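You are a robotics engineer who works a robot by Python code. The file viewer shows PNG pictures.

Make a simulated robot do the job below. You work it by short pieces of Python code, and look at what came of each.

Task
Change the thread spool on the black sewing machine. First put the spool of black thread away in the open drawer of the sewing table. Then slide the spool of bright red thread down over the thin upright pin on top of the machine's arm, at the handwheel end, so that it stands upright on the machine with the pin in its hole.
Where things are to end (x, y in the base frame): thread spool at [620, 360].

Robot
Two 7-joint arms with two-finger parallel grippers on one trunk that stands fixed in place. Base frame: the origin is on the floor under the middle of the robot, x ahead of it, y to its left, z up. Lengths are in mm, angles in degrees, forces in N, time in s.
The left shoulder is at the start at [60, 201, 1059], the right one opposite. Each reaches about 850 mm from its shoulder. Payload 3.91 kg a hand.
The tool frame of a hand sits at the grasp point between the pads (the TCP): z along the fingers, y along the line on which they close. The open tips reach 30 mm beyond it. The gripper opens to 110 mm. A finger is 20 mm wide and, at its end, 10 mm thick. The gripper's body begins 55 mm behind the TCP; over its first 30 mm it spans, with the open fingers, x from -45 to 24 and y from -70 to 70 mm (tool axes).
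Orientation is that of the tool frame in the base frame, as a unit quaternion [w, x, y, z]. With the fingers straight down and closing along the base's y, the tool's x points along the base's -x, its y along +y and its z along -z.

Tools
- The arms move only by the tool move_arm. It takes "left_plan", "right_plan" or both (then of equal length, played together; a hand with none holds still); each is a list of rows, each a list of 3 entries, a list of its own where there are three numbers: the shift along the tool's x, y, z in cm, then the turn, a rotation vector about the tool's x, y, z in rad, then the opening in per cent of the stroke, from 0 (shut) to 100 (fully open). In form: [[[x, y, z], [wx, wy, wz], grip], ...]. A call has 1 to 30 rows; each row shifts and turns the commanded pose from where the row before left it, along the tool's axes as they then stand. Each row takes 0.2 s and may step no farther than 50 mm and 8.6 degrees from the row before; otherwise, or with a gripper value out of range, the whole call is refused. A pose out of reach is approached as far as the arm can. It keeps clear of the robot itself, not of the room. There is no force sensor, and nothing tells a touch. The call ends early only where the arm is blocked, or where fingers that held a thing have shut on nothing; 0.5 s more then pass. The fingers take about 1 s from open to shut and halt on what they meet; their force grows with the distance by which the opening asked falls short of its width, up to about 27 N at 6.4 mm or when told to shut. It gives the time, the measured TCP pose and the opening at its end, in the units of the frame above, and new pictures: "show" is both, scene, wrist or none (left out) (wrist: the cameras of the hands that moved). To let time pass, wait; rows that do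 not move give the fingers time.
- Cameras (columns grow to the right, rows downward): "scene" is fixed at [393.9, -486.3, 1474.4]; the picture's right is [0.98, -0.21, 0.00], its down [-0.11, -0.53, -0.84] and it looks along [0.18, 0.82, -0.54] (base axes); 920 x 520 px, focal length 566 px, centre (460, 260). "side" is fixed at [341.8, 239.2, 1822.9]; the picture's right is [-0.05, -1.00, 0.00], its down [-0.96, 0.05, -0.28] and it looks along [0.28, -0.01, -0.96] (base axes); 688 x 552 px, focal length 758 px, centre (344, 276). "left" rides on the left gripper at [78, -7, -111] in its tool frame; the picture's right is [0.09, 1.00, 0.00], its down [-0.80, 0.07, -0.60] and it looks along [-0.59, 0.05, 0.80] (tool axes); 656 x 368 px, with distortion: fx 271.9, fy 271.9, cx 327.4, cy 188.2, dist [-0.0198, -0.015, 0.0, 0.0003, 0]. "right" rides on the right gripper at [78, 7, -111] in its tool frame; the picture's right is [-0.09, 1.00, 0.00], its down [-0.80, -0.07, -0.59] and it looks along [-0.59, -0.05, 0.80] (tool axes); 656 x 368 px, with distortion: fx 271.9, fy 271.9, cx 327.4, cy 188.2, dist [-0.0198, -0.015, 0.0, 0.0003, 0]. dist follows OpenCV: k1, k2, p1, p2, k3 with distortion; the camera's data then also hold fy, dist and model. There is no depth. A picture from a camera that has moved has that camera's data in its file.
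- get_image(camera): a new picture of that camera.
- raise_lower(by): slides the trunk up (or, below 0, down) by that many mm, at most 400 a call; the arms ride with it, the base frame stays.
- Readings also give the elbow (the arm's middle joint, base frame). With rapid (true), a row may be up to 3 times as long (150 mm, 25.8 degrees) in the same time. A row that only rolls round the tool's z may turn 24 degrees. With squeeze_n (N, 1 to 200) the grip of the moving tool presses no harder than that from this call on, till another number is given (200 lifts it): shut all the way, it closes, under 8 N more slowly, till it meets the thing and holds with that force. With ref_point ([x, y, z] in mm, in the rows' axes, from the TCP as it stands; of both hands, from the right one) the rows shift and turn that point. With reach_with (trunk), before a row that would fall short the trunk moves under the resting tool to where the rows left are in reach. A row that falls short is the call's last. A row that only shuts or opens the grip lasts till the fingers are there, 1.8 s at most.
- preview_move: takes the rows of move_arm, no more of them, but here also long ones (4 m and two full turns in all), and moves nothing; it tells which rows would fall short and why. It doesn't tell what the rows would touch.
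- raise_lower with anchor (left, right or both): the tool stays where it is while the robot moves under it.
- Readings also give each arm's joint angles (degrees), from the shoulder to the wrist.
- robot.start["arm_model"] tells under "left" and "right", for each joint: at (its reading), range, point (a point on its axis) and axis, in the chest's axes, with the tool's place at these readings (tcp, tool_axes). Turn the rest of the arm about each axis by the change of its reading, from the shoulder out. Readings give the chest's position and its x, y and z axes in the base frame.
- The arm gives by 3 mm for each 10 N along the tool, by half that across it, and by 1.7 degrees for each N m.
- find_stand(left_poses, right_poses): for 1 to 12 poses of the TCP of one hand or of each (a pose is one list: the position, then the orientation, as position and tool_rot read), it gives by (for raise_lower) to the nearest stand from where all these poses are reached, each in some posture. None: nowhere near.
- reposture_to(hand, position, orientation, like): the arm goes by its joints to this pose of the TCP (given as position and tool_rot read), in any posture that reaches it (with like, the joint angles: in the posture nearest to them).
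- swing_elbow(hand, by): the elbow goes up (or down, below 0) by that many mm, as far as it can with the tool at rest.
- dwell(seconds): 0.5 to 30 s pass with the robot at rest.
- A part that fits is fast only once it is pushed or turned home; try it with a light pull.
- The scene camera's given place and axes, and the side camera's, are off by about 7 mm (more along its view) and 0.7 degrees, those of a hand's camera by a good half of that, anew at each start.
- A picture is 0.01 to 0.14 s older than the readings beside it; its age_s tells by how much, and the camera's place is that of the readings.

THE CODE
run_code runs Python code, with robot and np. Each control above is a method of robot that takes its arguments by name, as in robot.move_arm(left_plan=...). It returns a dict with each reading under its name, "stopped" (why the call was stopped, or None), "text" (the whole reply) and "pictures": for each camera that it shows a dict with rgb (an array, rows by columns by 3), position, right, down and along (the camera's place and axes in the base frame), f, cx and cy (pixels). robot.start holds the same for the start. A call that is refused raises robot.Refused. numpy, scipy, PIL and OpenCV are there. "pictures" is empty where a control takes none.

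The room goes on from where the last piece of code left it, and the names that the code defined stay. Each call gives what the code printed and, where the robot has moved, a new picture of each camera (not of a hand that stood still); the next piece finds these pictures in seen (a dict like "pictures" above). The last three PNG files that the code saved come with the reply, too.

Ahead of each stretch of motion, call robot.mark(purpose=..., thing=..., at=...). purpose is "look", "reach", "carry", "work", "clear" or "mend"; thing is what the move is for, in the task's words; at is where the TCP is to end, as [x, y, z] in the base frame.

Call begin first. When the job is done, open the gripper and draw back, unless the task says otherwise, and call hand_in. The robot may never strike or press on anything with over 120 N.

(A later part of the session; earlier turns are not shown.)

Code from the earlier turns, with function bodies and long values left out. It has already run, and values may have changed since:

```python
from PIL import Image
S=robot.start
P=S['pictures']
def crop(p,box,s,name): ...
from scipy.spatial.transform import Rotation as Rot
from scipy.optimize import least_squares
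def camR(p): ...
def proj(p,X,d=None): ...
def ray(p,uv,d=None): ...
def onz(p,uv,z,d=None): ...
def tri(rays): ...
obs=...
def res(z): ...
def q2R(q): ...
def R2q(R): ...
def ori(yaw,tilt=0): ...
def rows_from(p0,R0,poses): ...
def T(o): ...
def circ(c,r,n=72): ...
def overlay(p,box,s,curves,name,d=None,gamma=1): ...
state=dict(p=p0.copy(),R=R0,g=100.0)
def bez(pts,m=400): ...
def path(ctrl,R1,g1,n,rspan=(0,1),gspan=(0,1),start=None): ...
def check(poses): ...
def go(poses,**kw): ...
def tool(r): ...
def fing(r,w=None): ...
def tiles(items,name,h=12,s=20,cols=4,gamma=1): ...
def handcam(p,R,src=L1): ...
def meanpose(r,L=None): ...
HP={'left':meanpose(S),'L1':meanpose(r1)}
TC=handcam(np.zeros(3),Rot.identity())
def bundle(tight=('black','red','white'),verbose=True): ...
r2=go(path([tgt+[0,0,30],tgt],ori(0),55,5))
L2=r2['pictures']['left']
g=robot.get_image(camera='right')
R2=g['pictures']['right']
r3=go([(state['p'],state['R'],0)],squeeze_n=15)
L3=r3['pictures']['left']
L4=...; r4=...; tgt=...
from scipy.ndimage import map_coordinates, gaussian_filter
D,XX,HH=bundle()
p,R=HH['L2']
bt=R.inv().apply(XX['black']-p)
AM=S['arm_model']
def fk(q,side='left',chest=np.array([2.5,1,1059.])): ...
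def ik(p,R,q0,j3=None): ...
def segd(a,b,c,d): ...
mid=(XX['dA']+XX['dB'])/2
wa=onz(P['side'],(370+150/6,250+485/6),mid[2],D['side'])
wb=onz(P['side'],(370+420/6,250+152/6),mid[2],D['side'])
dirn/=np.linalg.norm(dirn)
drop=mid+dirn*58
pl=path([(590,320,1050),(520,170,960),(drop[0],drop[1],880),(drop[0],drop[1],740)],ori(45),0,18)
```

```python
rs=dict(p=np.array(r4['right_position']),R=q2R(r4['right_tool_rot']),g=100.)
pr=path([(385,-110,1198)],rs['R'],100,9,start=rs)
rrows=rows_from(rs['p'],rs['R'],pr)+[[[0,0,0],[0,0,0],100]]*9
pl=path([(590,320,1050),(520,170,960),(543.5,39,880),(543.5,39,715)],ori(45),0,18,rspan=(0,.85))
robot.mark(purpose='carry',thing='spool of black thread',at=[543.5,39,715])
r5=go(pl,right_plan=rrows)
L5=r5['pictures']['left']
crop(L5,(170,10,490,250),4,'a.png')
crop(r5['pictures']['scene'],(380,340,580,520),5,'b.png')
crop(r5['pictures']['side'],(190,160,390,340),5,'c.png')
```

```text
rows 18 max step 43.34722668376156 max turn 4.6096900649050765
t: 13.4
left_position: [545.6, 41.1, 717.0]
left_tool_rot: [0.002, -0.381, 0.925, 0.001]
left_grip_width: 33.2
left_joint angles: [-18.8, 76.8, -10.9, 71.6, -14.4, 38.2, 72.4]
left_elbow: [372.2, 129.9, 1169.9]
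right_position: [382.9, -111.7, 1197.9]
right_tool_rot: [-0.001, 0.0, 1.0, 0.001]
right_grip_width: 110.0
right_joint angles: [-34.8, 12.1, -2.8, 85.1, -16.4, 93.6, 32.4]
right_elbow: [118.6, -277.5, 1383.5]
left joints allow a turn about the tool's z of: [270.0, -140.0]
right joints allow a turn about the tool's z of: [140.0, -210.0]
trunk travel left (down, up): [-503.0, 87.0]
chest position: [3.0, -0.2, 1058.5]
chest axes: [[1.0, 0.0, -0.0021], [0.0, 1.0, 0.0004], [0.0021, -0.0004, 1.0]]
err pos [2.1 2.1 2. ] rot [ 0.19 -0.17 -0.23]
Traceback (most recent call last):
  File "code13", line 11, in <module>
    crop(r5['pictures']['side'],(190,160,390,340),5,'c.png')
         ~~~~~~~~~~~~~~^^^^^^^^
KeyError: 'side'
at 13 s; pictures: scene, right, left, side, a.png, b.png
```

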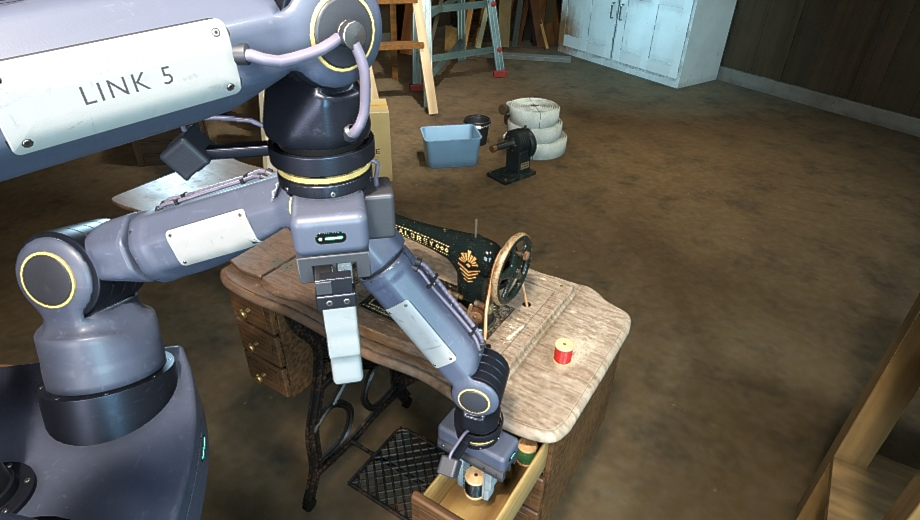

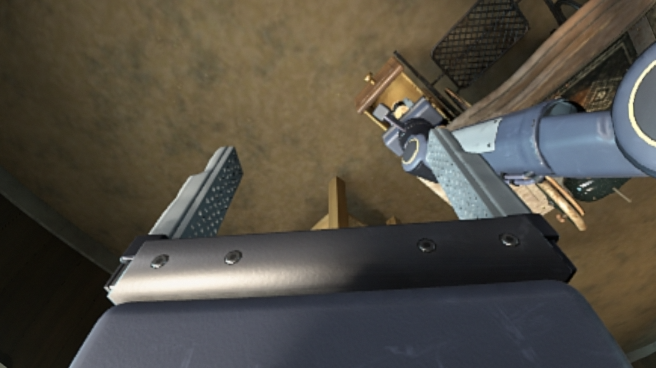

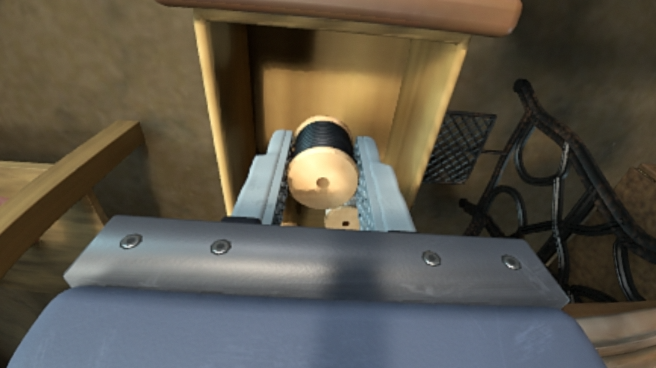

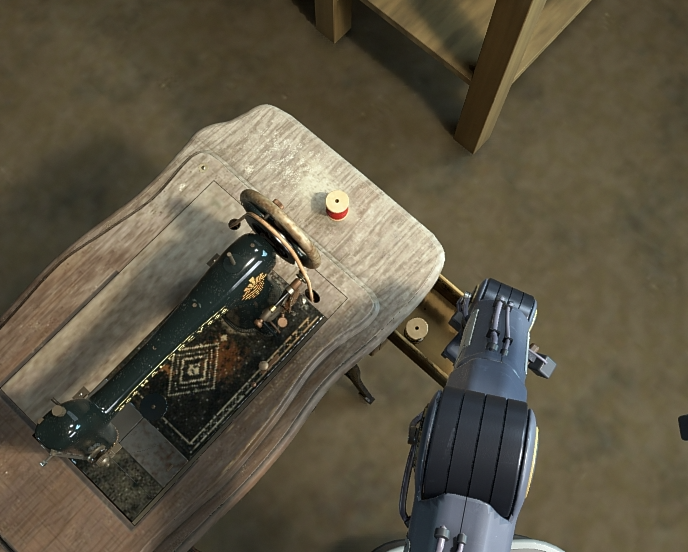

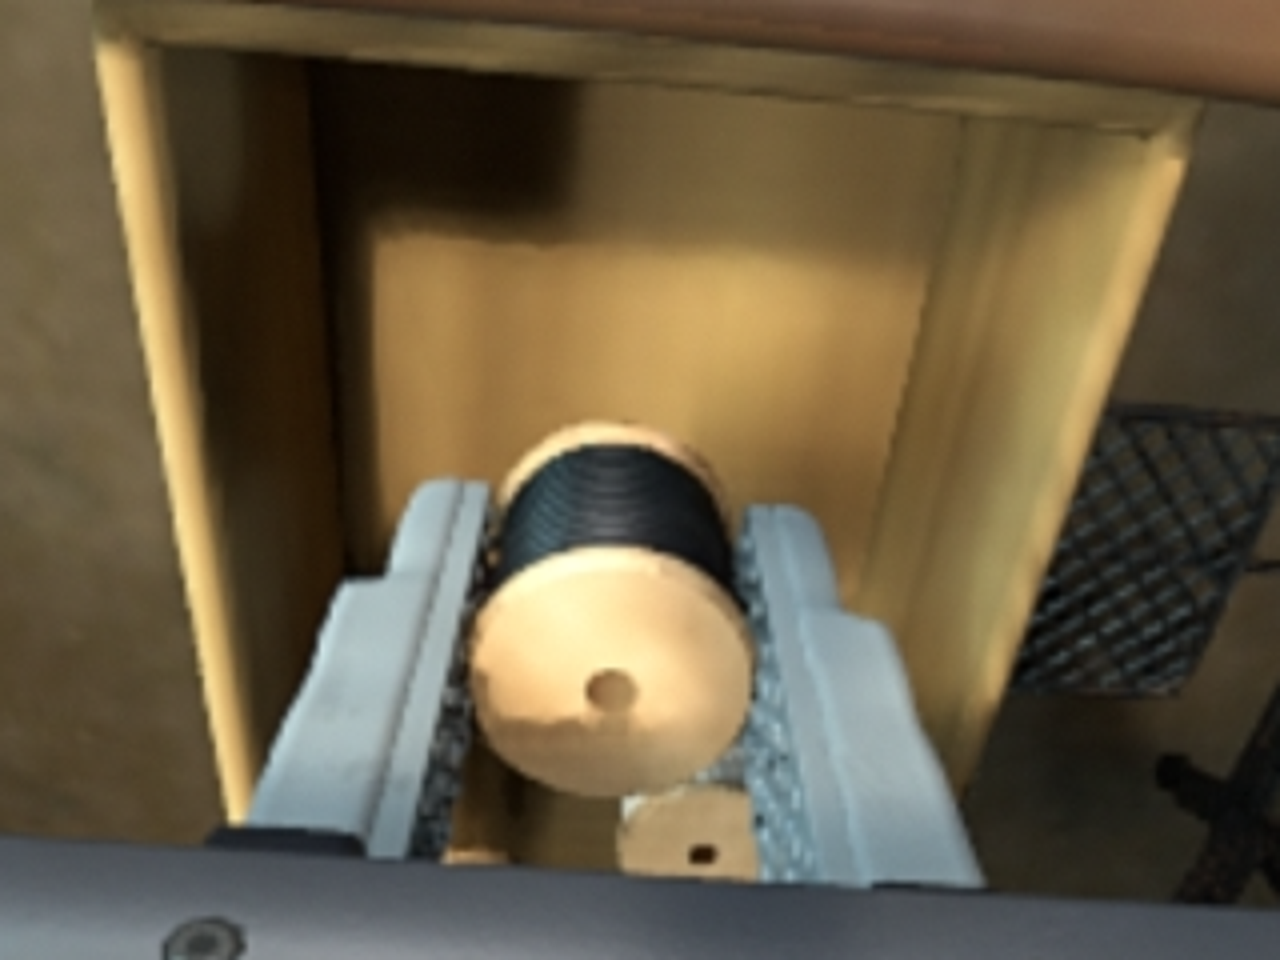

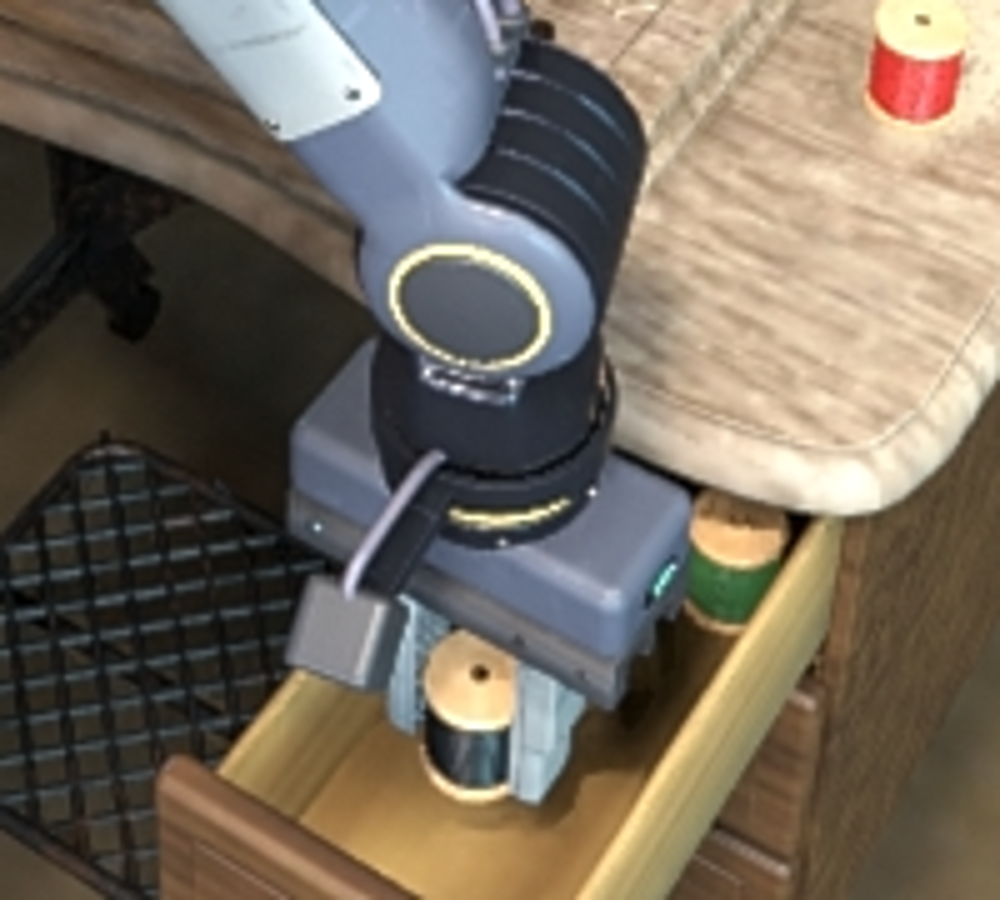

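```python
side5=seen['side']; scene5=seen['scene']
HP['L5']=meanpose(r5)
obs['white']['L5']=(170+703/4,10+853/4)
obs['held5']=dict(L5=(170+612/4,10+690/4),scene=(380+480/5,340+673/5))
D,XX,HH=bundle()
p,R=HH['L5']; print('held',R.inv().apply(XX['held5']-p),bt)
C5=handcam(p,R,L5)
lat=np.array([-dirn[1],dirn[0],0])
# inner walls from top corners, floor edges
for zt in(695,697,699):
    a=onz(C5,(170+158/4,10+45/4),zt,D['left']);b=onz(C5,(170+1155/4,10+134/4),zt,D['left'])
    out=[]
    for uv,w in[((170+308/4,10+90/4),a),((170+343/4,10+560/4),a),((170+965/4,10+120/4),b),((170+868/4,10+560/4),b)]:
        c,v=ray(C5,uv,D['left']); t=((w-c)@lat)/(v@lat); out.append((c+t*v)[2])
    print(zt,a,b,np.linalg.norm(a-b),np.array(out))
ims=[]
for k in['scene','right','side']:
    u=proj(P[k],XX['white']-[0,0,20],D[k]).astype(int); box=(u[0]-20,u[1]-20,u[0]+20,u[1]+20)
    ims.append(overlay(P[k],box,11,[circ(XX['white'],16.8,40),circ(XX['white']-[0,0,37],16.8,40)],None,D[k],gamma=2))
Image.fromarray(np.hstack(ims)).save('a.png')
# floor edge line of the far wall in the scene and first right picture
cur=[]
for zf in(630,):
    e1=onz(C5,(170+965/4,10+120/4),zf,D['left']);e2=onz(C5,(170+868/4,10+560/4),zf,D['left'])
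    cur.append(e1+np.linspace(0,2.2,25)[:,None]*(e2-e1))
    e1=onz(C5,(170+308/4,10+90/4),zf,D['left']);e2=onz(C5,(170+343/4,10+560/4),zf,D['left'])
    cur.append(e1+np.linspace(0,2.2,25)[:,None]*(e2-e1))
overlay(P['scene'],(415,410,555,520),8,cur,'b.png',D['scene'])
overlay(P['side'],(400,270,530,400),8,cur,'c.png',D['side'],gamma=.5)
```

```text
res bedc left [-1.13  0.25]
  res dB side [-0.91 -0.48]
  res dB right [-0.69 -0.65]
  res plc left [-1.87  1.9 ]
cost 39.12368965102401 F [ 9.33 28.34  0.74] Sy [ 24.26  45.18 -66.78  23.03  25.42 -65.71]
scene [ 3.59  1.7   6.75 -0.7   0.27 -0.78]
side [-2.41 -0.19  7.34 -0.21  0.09 -0.14]
right [-1.    1.74  0.79  0.1  -0.19  0.27]
left [ 1.65  1.95  4.5  -0.2   0.16  0.18]
black [614.83 358.38 989.8 ] [0.79 0.45 1.61]
red [753.7  229.16 786.13] [0.97 0.83 1.92]
white [584.73 114.16 667.04] [0.8  0.74 1.71]
left [ 347.52  378.96 1250.59] [ 0.02  0.32  0.31 -0.05 -0.02  0.02]
L1 [ 612.06  358.97 1047.19] [-0.72 -0.34 -0.23  0.06 -0.01 -0.03]
L2 [614.17 358.5  985.75] [ 0.39  0.1  -0.18  0.07  0.02 -0.01]
L4 [ 615.3   358.54 1040.75] [-0.37  0.08  0.07  0.    0.01  0.01]
L5 [545.79  41.08 717.83] [ 0.35 -0.13  0.11  0.   -0.01 -0.01]
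held [-1.33  0.19 -3.03] [-0.79 -0.1  -3.89]
695 [540.92 -37.31 695.  ] [464.99  37.85 695.  ] 106.83273577118459 [631.87 632.49 622.9  628.3 ]
697 [540.24 -36.97 697.  ] [465.47  37.04 697.  ] 105.20345373862965 [634.84 635.44 626.   631.32]
699 [539.57 -36.63 699.  ] [465.96  36.24 699.  ] 103.57417170607476 [637.8  638.4  629.1  634.34]
at 13 s; pictures: a.png, b.png, c.png
```

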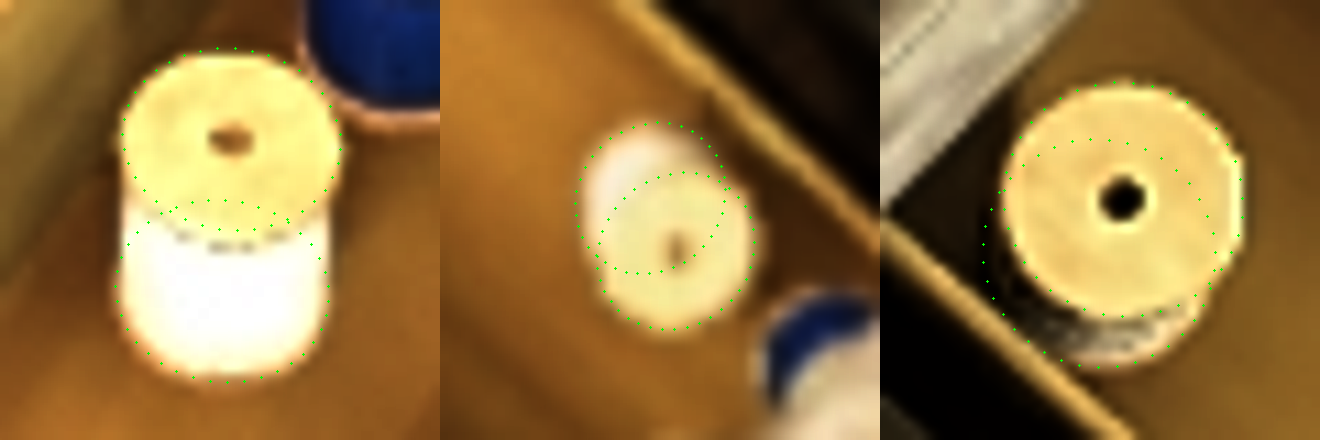

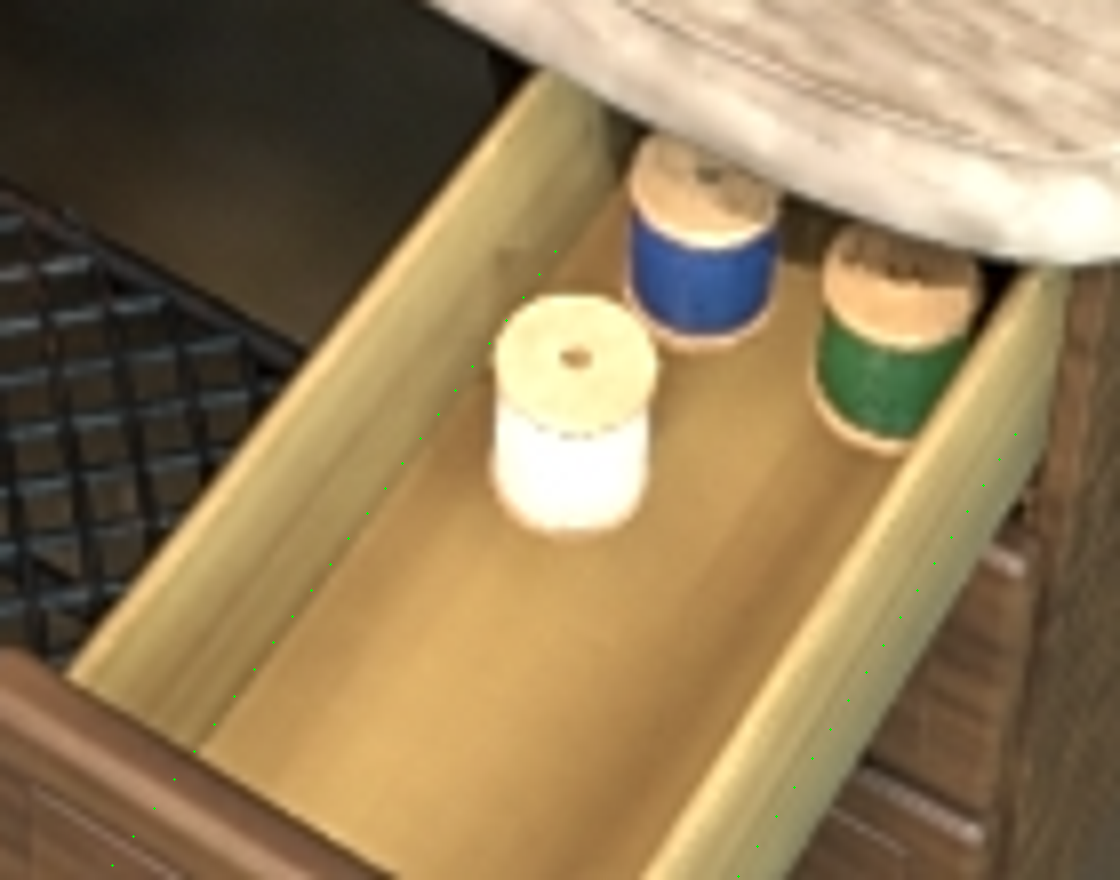

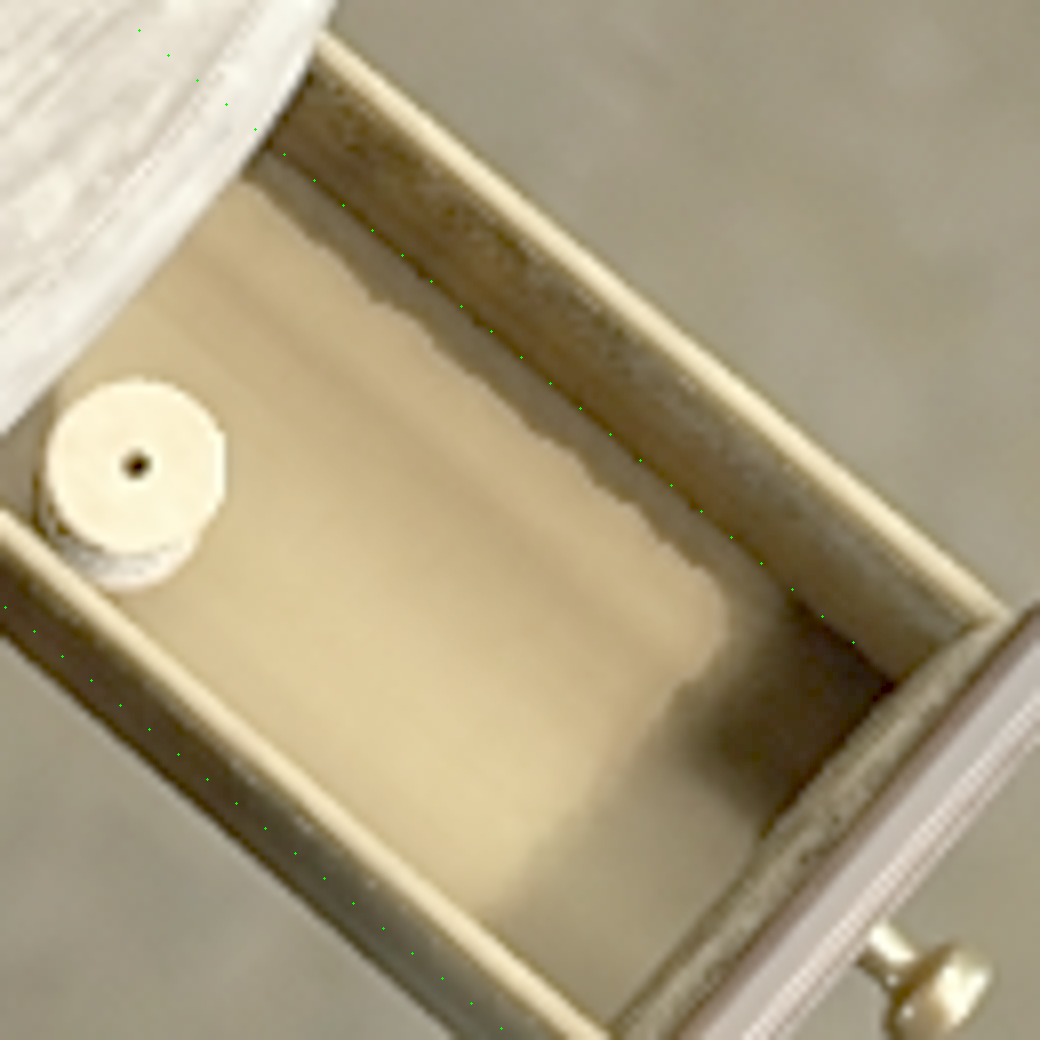

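```python
tgt=state['p']+[0,0,-52.3]
robot.mark(purpose='carry',thing='spool of black thread',at=[float(a) for a in tgt])
r6=go(path([tgt],ori(45),0,6))
L6=r6['pictures']['left']
crop(L6,(170,10,490,250),4,'a.png')
crop(r6['pictures']['scene'],(420,420,540,520),8,'b.png')
```

```text
rows 6 max step 13.075000000000045 max turn 0.0
t: 14.9
left_position: [544.8, 40.6, 663.3]
left_tool_rot: [0.001, -0.381, 0.925, 0.002]
left_grip_width: 33.2
left_joint angles: [-16.8, 84.2, -11.4, 66.7, -14.3, 35.3, 72.1]
left_elbow: [382.2, 119.9, 1125.8]
right_position: [383.0, -111.5, 1197.9]
right_tool_rot: [-0.001, 0.0, 1.0, 0.001]
right_grip_width: 110.0
right_joint angles: [-34.8, 12.1, -2.8, 85.1, -16.4, 93.6, 32.4]
right_elbow: [118.6, -277.5, 1383.5]
left joints allow a turn about the tool's z of: [270.0, -140.0]
trunk travel left (down, up): [-503.0, 87.0]
chest position: [3.1, -0.2, 1058.5]
chest axes: [[1.0, 0.0, -0.0021], [0.0, 1.0, 0.0004], [0.0021, -0.0004, 1.0]]
err pos [1.3 1.6 0.6] rot [ 0.26 -0.02 -0.23]
at 15 s; pictures: scene, left, side, a.png, b.png
```

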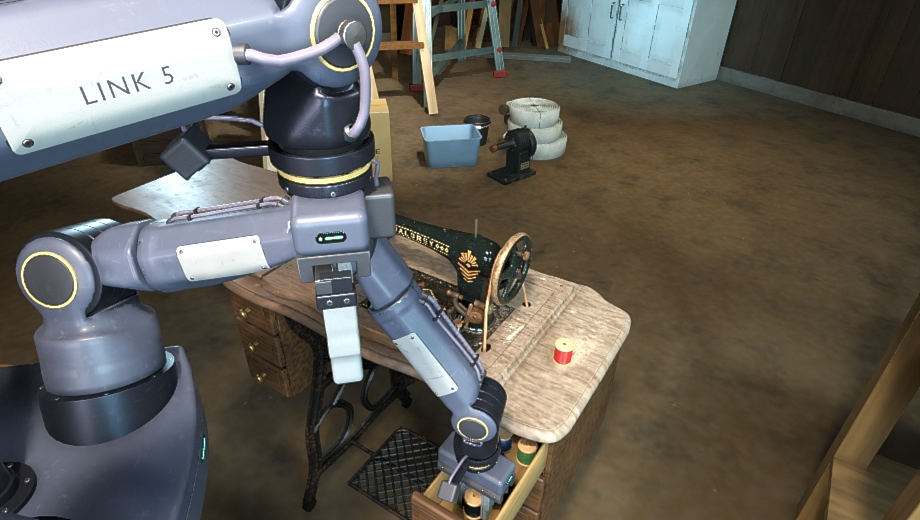

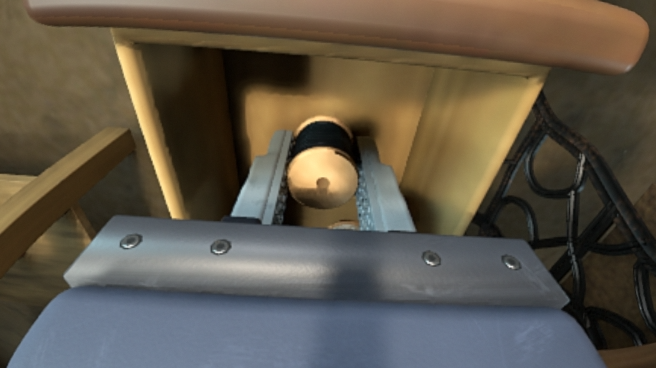

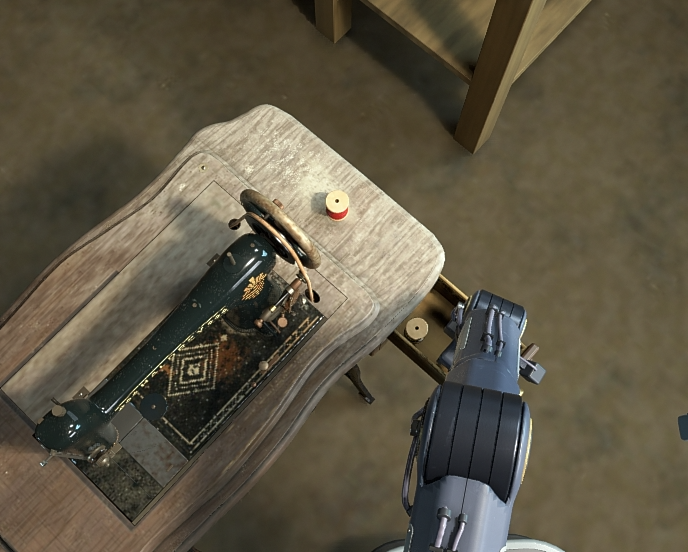

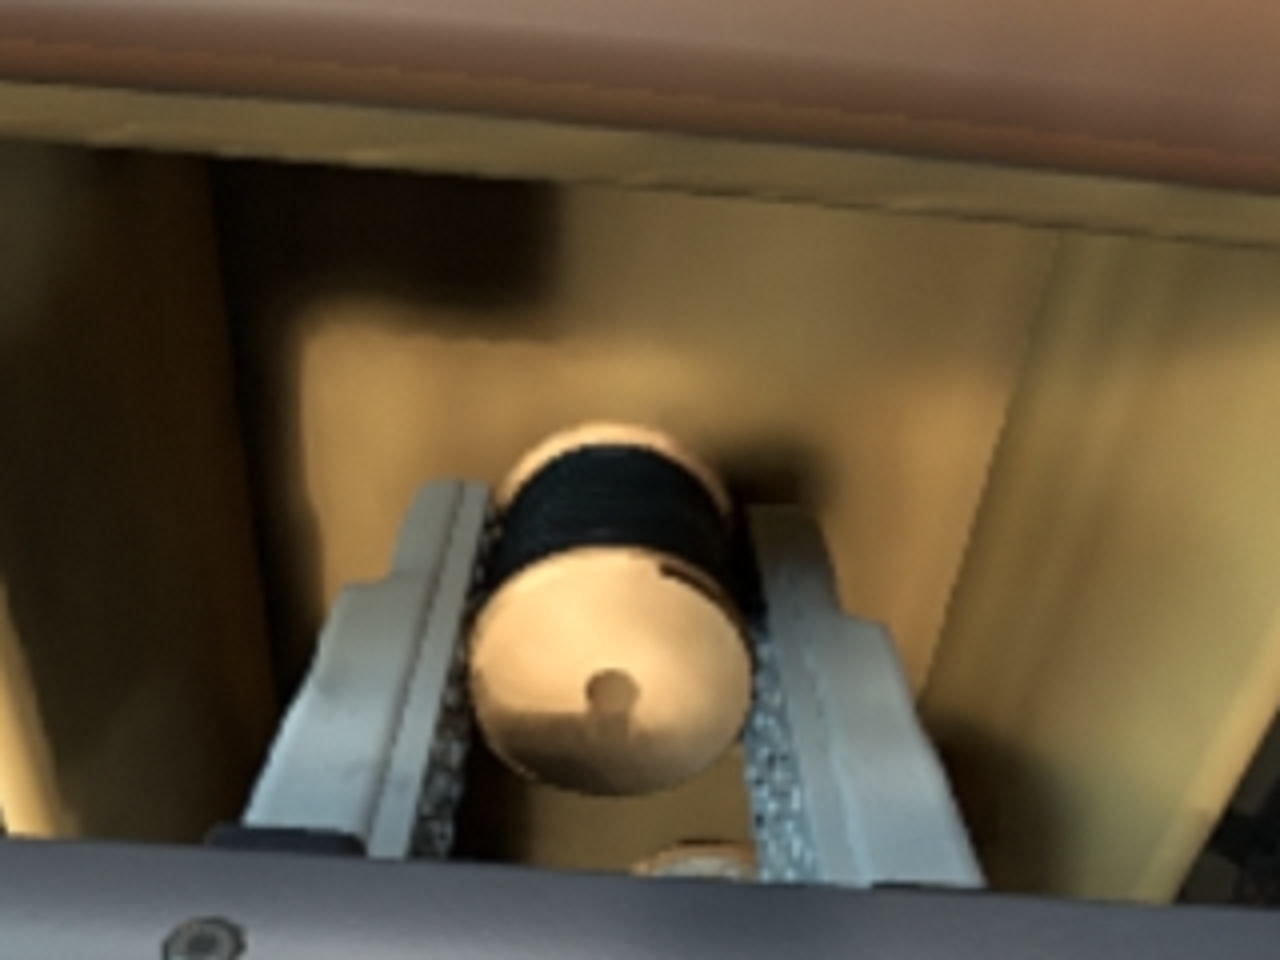

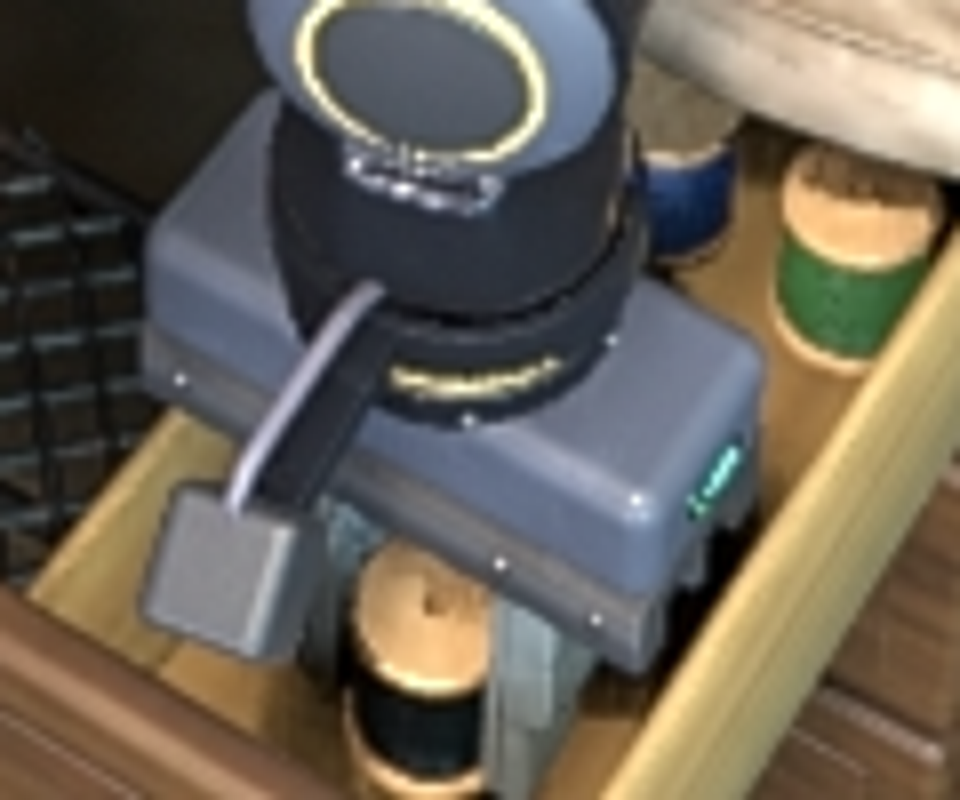

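```python
HP['L6']=meanpose(r6); print(HP['L6'][0],HP['L5'][0], fk(r5['left_joint angles'])[0][7]-fk(r6['left_joint angles'])[0][7])
C6=handcam(*HP['L6'],L6)
def edgefit(p,a,b,w=3,sign=0):
    im=gaussian_filter(np.log(p['rgb'][...,0].astype(float)+10),0.7); a=np.array(a,float);b=np.array(b,float); out=[]
    for t in np.linspace(0,1,25):
        c=a+(b-a)*t; s=np.linspace(-w,w,61)
        v=np.mean([map_coordinates(im,[c[1]-.5+0*s+dv,c[0]-.5+s+dv*(b-a)[0]/(b-a)[1]],order=3) for dv in(-1,0,1)],0)
        g=np.gradient(v)*sign; out.append((c[0]+s[np.argmax(g)],c[1]))
    out=np.array(out); k=np.polyfit(out[:,1],out[:,0],1); return [(np.polyval(k,y),y) for y in(a[1],b[1])]
e5=[edgefit(L5,(170+315/4,10+200/4),(170+343/4,10+540/4),sign=-1),edgefit(L5,(170+935/4,10+260/4),(170+868/4,10+560/4),sign=-1)]
e6=[edgefit(L6,(170+225/4,10+300/4),(170+272/4,10+680/4),sign=-1),edgefit(L6,(170+1020/4,10+380/4),(170+928/4,10+690/4),sign=-1)]
print(e5,e6)
for z in(624,627,630,633):
    o=[]
    for C,e in((C5,e5),(C6,e6)):
        a=np.mean([onz(C,u,z,D['left'])@lat for u in e[0]]);b=np.mean([onz(C,u,z,D['left'])@lat for u in e[1]]); o.append((a,b,b-a))
    print(z,np.array(o).ravel())
```

```text
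[544.2   40.88 663.84] [545.44  41.21 717.72] [ 0.01 -0.71 52.88]
[[(np.float64(249.11123076923067), np.float64(60.0)), (np.float64(254.82076923076917), np.float64(145.0))], [(np.float64(403.1930769230767), np.float64(75.0)), (np.float64(385.8449230769229), np.float64(150.0))]] [[(np.float64(226.00476923076914), np.float64(85.0)), (np.float64(238.5172307692307), np.float64(180.0))], [(np.float64(423.8326153846152), np.float64(105.0)), (np.float64(400.6553846153845), np.float64(182.5))]]
624 [-410.62 -301.55  109.07 -409.42 -301.07  108.36]
627 [-409.89 -302.44  107.45 -408.43 -302.27  106.16]
630 [-409.16 -303.33  105.83 -407.44 -303.47  103.97]
633 [-408.43 -304.21  104.22 -406.45 -304.67  101.78]
at 15 s; pictures: none, as the robot has not moved
```

```python
obs['held6']=dict(L6=(170+612/4,10+690/4),scene=(420+436/8,420+601/8))
obs['cA']=dict(L5=(170+1155/4,10+134/4),L6=(530.5,77))
obs['cB']=dict(L5=(170+158/4,10+45/4),L6=(133.5,42))
tiles([(L5,obs['cA']['L5']),(L6,obs['cA']['L6']),(L5,obs['cB']['L5']),(L6,obs['cB']['L6']),(L5,(470,36)),(L6,(550,68)),(L5,(193,9)),(L6,(111,29)),(L6,(344,222)),(L5,(335,208))],'a.png',h=15,s=10,gamma=.8)
D,XX,HH=bundle()
for k,n in(('L5','held5'),('L6','held6')):
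    p,R=HH[k]; print(R.inv().apply(XX[n]-p))
C6=handcam(*HH['L6'],L6)
w=XX['white']
overlay(L6,(315,205,375,240),18,[circ([w[0],w[1],z],16.8) for z in(630,625)],'b.png',D['left'])
print(XX['cA'],XX['cB'],np.linalg.norm(XX['cA']-XX['cB']))
```

```text
res bedc left [-1.13  0.24]
  res dB side [-0.92 -0.49]
  res dB right [-0.69 -0.65]
  res plc left [-1.88  1.9 ]
cost 40.37927239687973 F [ 9.32 28.4   0.71] Sy [ 24.27  45.1  -66.73  23.05  25.36 -65.68]
scene [ 3.64  1.76  5.67 -0.72  0.27 -0.77]
side [-2.36 -0.34  6.76 -0.22  0.1  -0.14]
right [-1.19  1.75  0.66  0.11 -0.21  0.26]
left [ 1.66  1.98  4.65 -0.18  0.16  0.18]
black [614.96 358.37 989.46] [0.78 0.45 1.59]
red [753.95 228.98 785.47] [0.94 0.82 1.88]
white [584.73 113.85 666.33] [0.74 0.72 1.67]
left [ 347.52  378.98 1250.64] [ 0.02  0.34  0.37 -0.05 -0.02  0.01]
L1 [ 612.06  358.96 1047.17] [-0.72 -0.35 -0.25  0.06 -0.02 -0.03]
L2 [614.14 358.48 985.69] [ 0.36  0.08 -0.25  0.07  0.01 -0.01]
L4 [ 615.3   358.53 1040.75] [-0.36  0.07  0.07  0.    0.01  0.01]
L5 [545.51  40.39 717.77] [ 0.07 -0.82  0.05 -0.   -0.01 -0.02]
L6 [544.49  41.58 663.92] [ 0.29  0.7   0.08 -0.01  0.    0.01]
[-1.67  0.22 -2.49]
[-2.54  0.29 -1.35]
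[465.02  36.74 696.  ] [541.02 -38.23 693.62] 106.77768651110172
at 15 s; pictures: a.png, b.png
```

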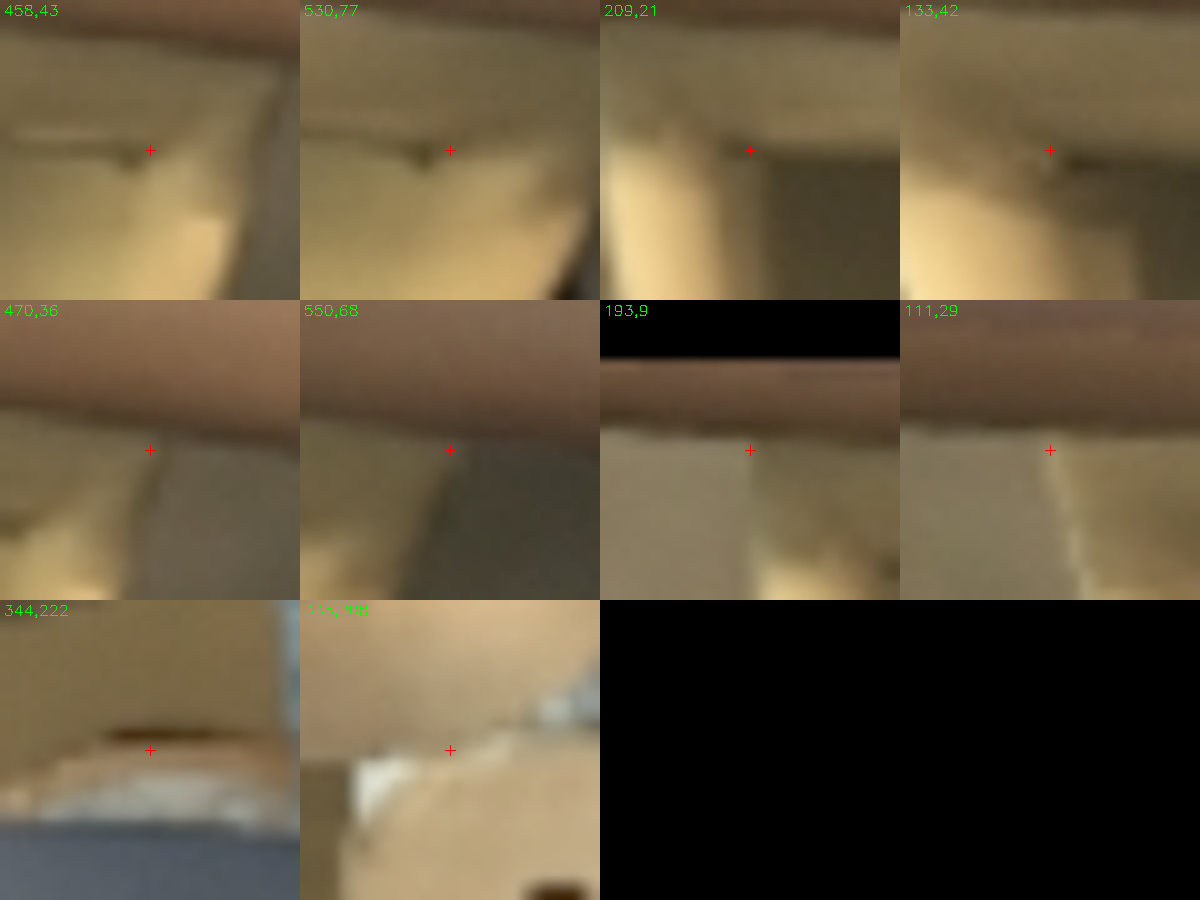

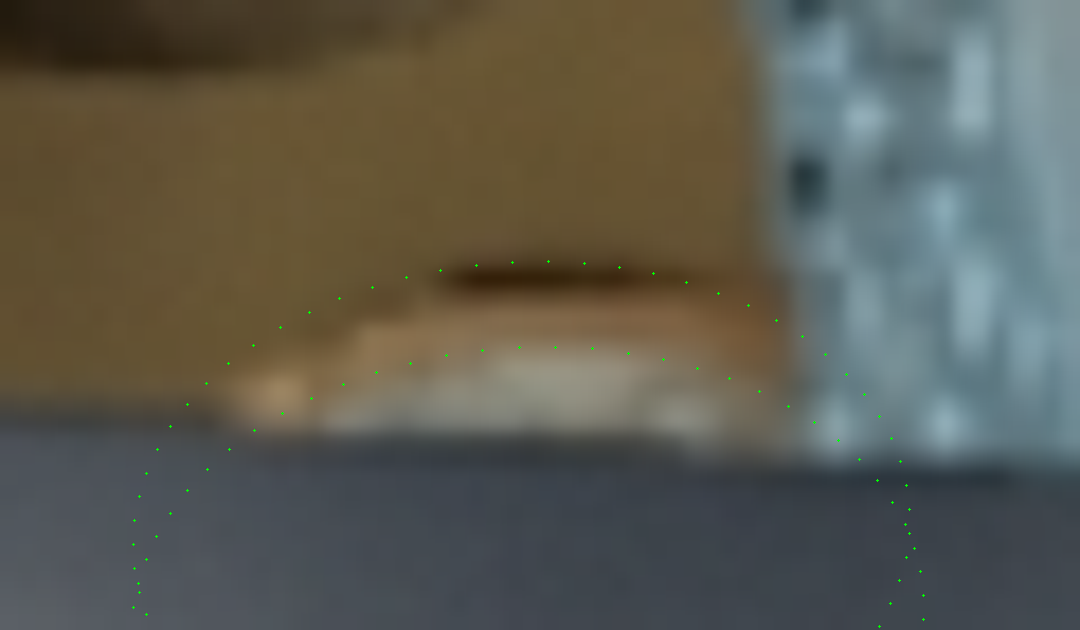

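```python
Rg=ori(45,30); zt=Rg.apply([0,0,1])
off=np.array([1.3,1.4,1.7])   # measured minus commanded
red=XX['red'].copy()
G=red+[0,0,-10]-9*zt-off
pre=G-55*zt
# clearance model
def box(x,y,z,n=7): return np.array(np.meshgrid(np.linspace(*x,n),np.linspace(*y,2*n),np.linspace(*z,n))).reshape(3,-1).T
GP=np.vstack([box((-45,28),(-70,70),(-125,-55)),box((-10,10),(-45,45),(-55,30)),box((60,105),(-28,15),(-145,-95)),box((-45,45),(-45,45),(-250,-125))])
wc=np.array([669,305,915.]); a=np.linspace(0,2*np.pi,60)
WH=np.vstack([wc+rr*(np.cos(a)[:,None]*dirn+np.sin(a)[:,None]*np.array([0,0,1]))+s*lat for s in(-9,9) for rr in (72,40)]+[[696,302,935],[615,358,986]])
from scipy.spatial import cKDTree
KT=cKDTree(WH)
def clear(pl):
    for p_,R_,g_ in pl:
        W=p_+R_.apply(GP); over=W[(W-mid)@dirn>150]
        print(p_,'wheel',round(KT.query(W)[0].min()),'table',round(over[:,2].min()-746) if len(over) else None)
st=dict(p=state['p']+[0,0,-2],R=state['R'],g=45.)
pl=path([(543.5,39,800),(535,31,880),pre-110*zt,pre],Rg,55,17,rspan=(.3,.9),gspan=(.45,.8),start=st)
clear(pl); print(G,pre)
print(robot.preview_move(left_plan=rows_from(state['p'],state['R'],pl+[(G,Rg,55)]))['text'])
```

```text
[543.5   39.   664.31] wheel 166 table None
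[543.48  38.98 675.  ] wheel 166 table None
[543.46  38.95 692.42] wheel 166 table None
[543.7   39.13 715.97] wheel 166 table None
[545.    40.21 744.79] wheel 164 table None
[549.13  43.72 777.55] wheel 156 table None
[558.94  52.15 811.51] wheel 146 table None
[576.69  67.53 841.68] wheel 125 table None
[601.1   88.81 863.29] wheel 97 table 177
[628.48 112.84 875.2 ] wheel 70 table 98
[655.61 136.84 878.51] wheel 47 table 101
[680.17 158.79 874.67] wheel 33 table 97
[700.39 177.09 865.36] wheel 34 table 88
[715.08 190.64 852.99] wheel 35 table 76
[724.16 199.22 840.88] wheel 35 table 64
[728.7  203.64 832.28] wheel 35 table 55
[730.03 204.96 829.19] wheel 35 table 52
[749.47 224.4  781.56] [730.03 204.96 829.19]
every row is in reach
at 15 s; pictures: scene, side
```

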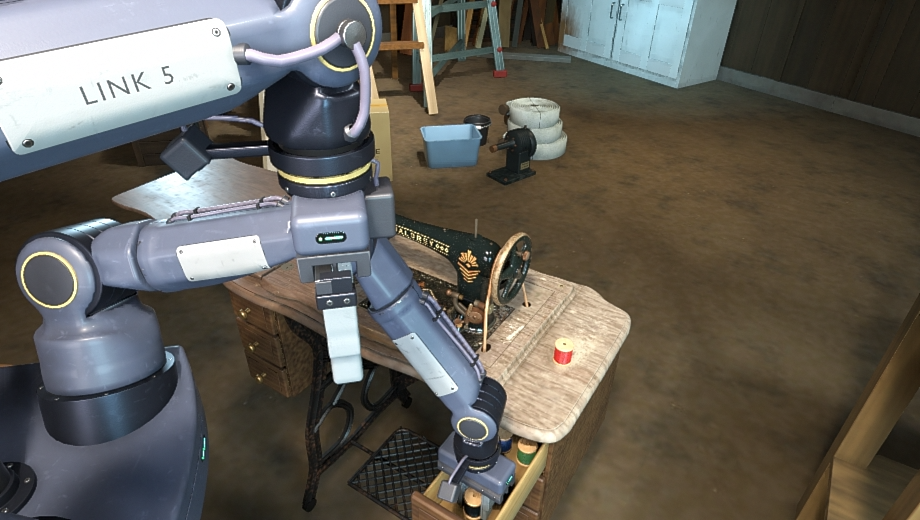

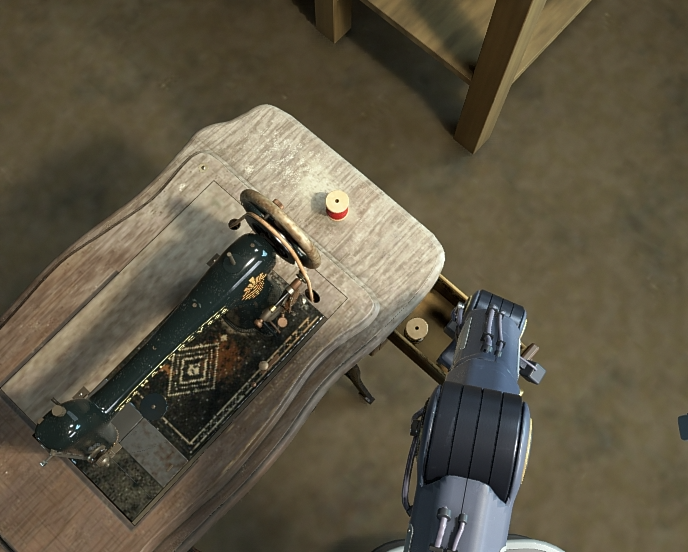

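```python
robot.mark(purpose='clear',thing='spool of black thread',at=[float(a) for a in st['p']])
r7=go([(st['p'],st['R'],0),(st['p'],st['R'],45)])
crop(r7['pictures']['left'],(170,10,490,250),4,'b.png')
if r7['stopped'] is None and r7['left_grip_width']>44:
    robot.mark(purpose='reach',thing='spool of bright red thread',at=[float(a) for a in pre])
    r8=go(pl)
    L8=r8['pictures']['left']
    crop(L8,(220,70,430,230),5,'a.png')
    crop(r8['pictures']['scene'],(420,270,620,520),4,'c.png')
```

```text
rows 2 max step 2.0 max turn 0.0
t: 15.7
left_position: [546.0, 40.1, 662.5]
left_tool_rot: [0.001, -0.381, 0.925, 0.002]
left_grip_width: 49.1
left_joint angles: [-16.7, 84.6, -11.4, 66.2, -14.3, 35.5, 72.0]
left_elbow: [384.3, 122.6, 1122.6]
right_position: [383.0, -111.6, 1197.9]
right_tool_rot: [-0.001, 0.0, 1.0, 0.001]
right_grip_width: 110.0
right_joint angles: [-34.8, 12.1, -2.8, 85.1, -16.4, 93.6, 32.4]
right_elbow: [118.6, -277.5, 1383.5]
left joints allow a turn about the tool's z of: [270.0, -140.0]
trunk travel left (down, up): [-503.0, 87.0]
chest position: [3.0, -0.2, 1058.5]
chest axes: [[1.0, 0.0, -0.0021], [0.0, 1.0, 0.0004], [0.0021, -0.0004, 1.0]]
err pos [2.5 1.1 1.8] rot [ 0.26 -0.02 -0.23]
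rows 17 max step 38.93070019981203 max turn 4.582119393634798
t: 19.5
left_position: [733.5, 206.6, 831.2]
left_tool_rot: [0.238, -0.371, 0.892, 0.101]
left_grip_width: 58.7
left_joint angles: [-13.2, 77.7, -24.9, 43.3, -26.5, 47.1, 68.3]
left_elbow: [382.4, 153.2, 1153.7]
right_position: [382.9, -111.3, 1198.0]
right_tool_rot: [-0.001, 0.0, 1.0, 0.001]
right_grip_width: 110.0
right_joint angles: [-34.8, 12.0, -2.8, 85.1, -16.4, 93.7, 32.4]
right_elbow: [120.0, -277.6, 1384.0]
left joints allow a turn about the tool's z of: [250.0, -120.0]
trunk travel left (down, up): [-503.0, 87.0]
chest position: [3.3, -0.0, 1058.1]
chest axes: [[1.0, 0.0, -0.0023], [0.0, 1.0, 0.0002], [0.0023, -0.0002, 1.0]]
err pos [3.47 1.64 2.01] rot [0.12 0.17 0.22]
at 20 s; pictures: scene, left, side, b.png, a.png, c.png
```

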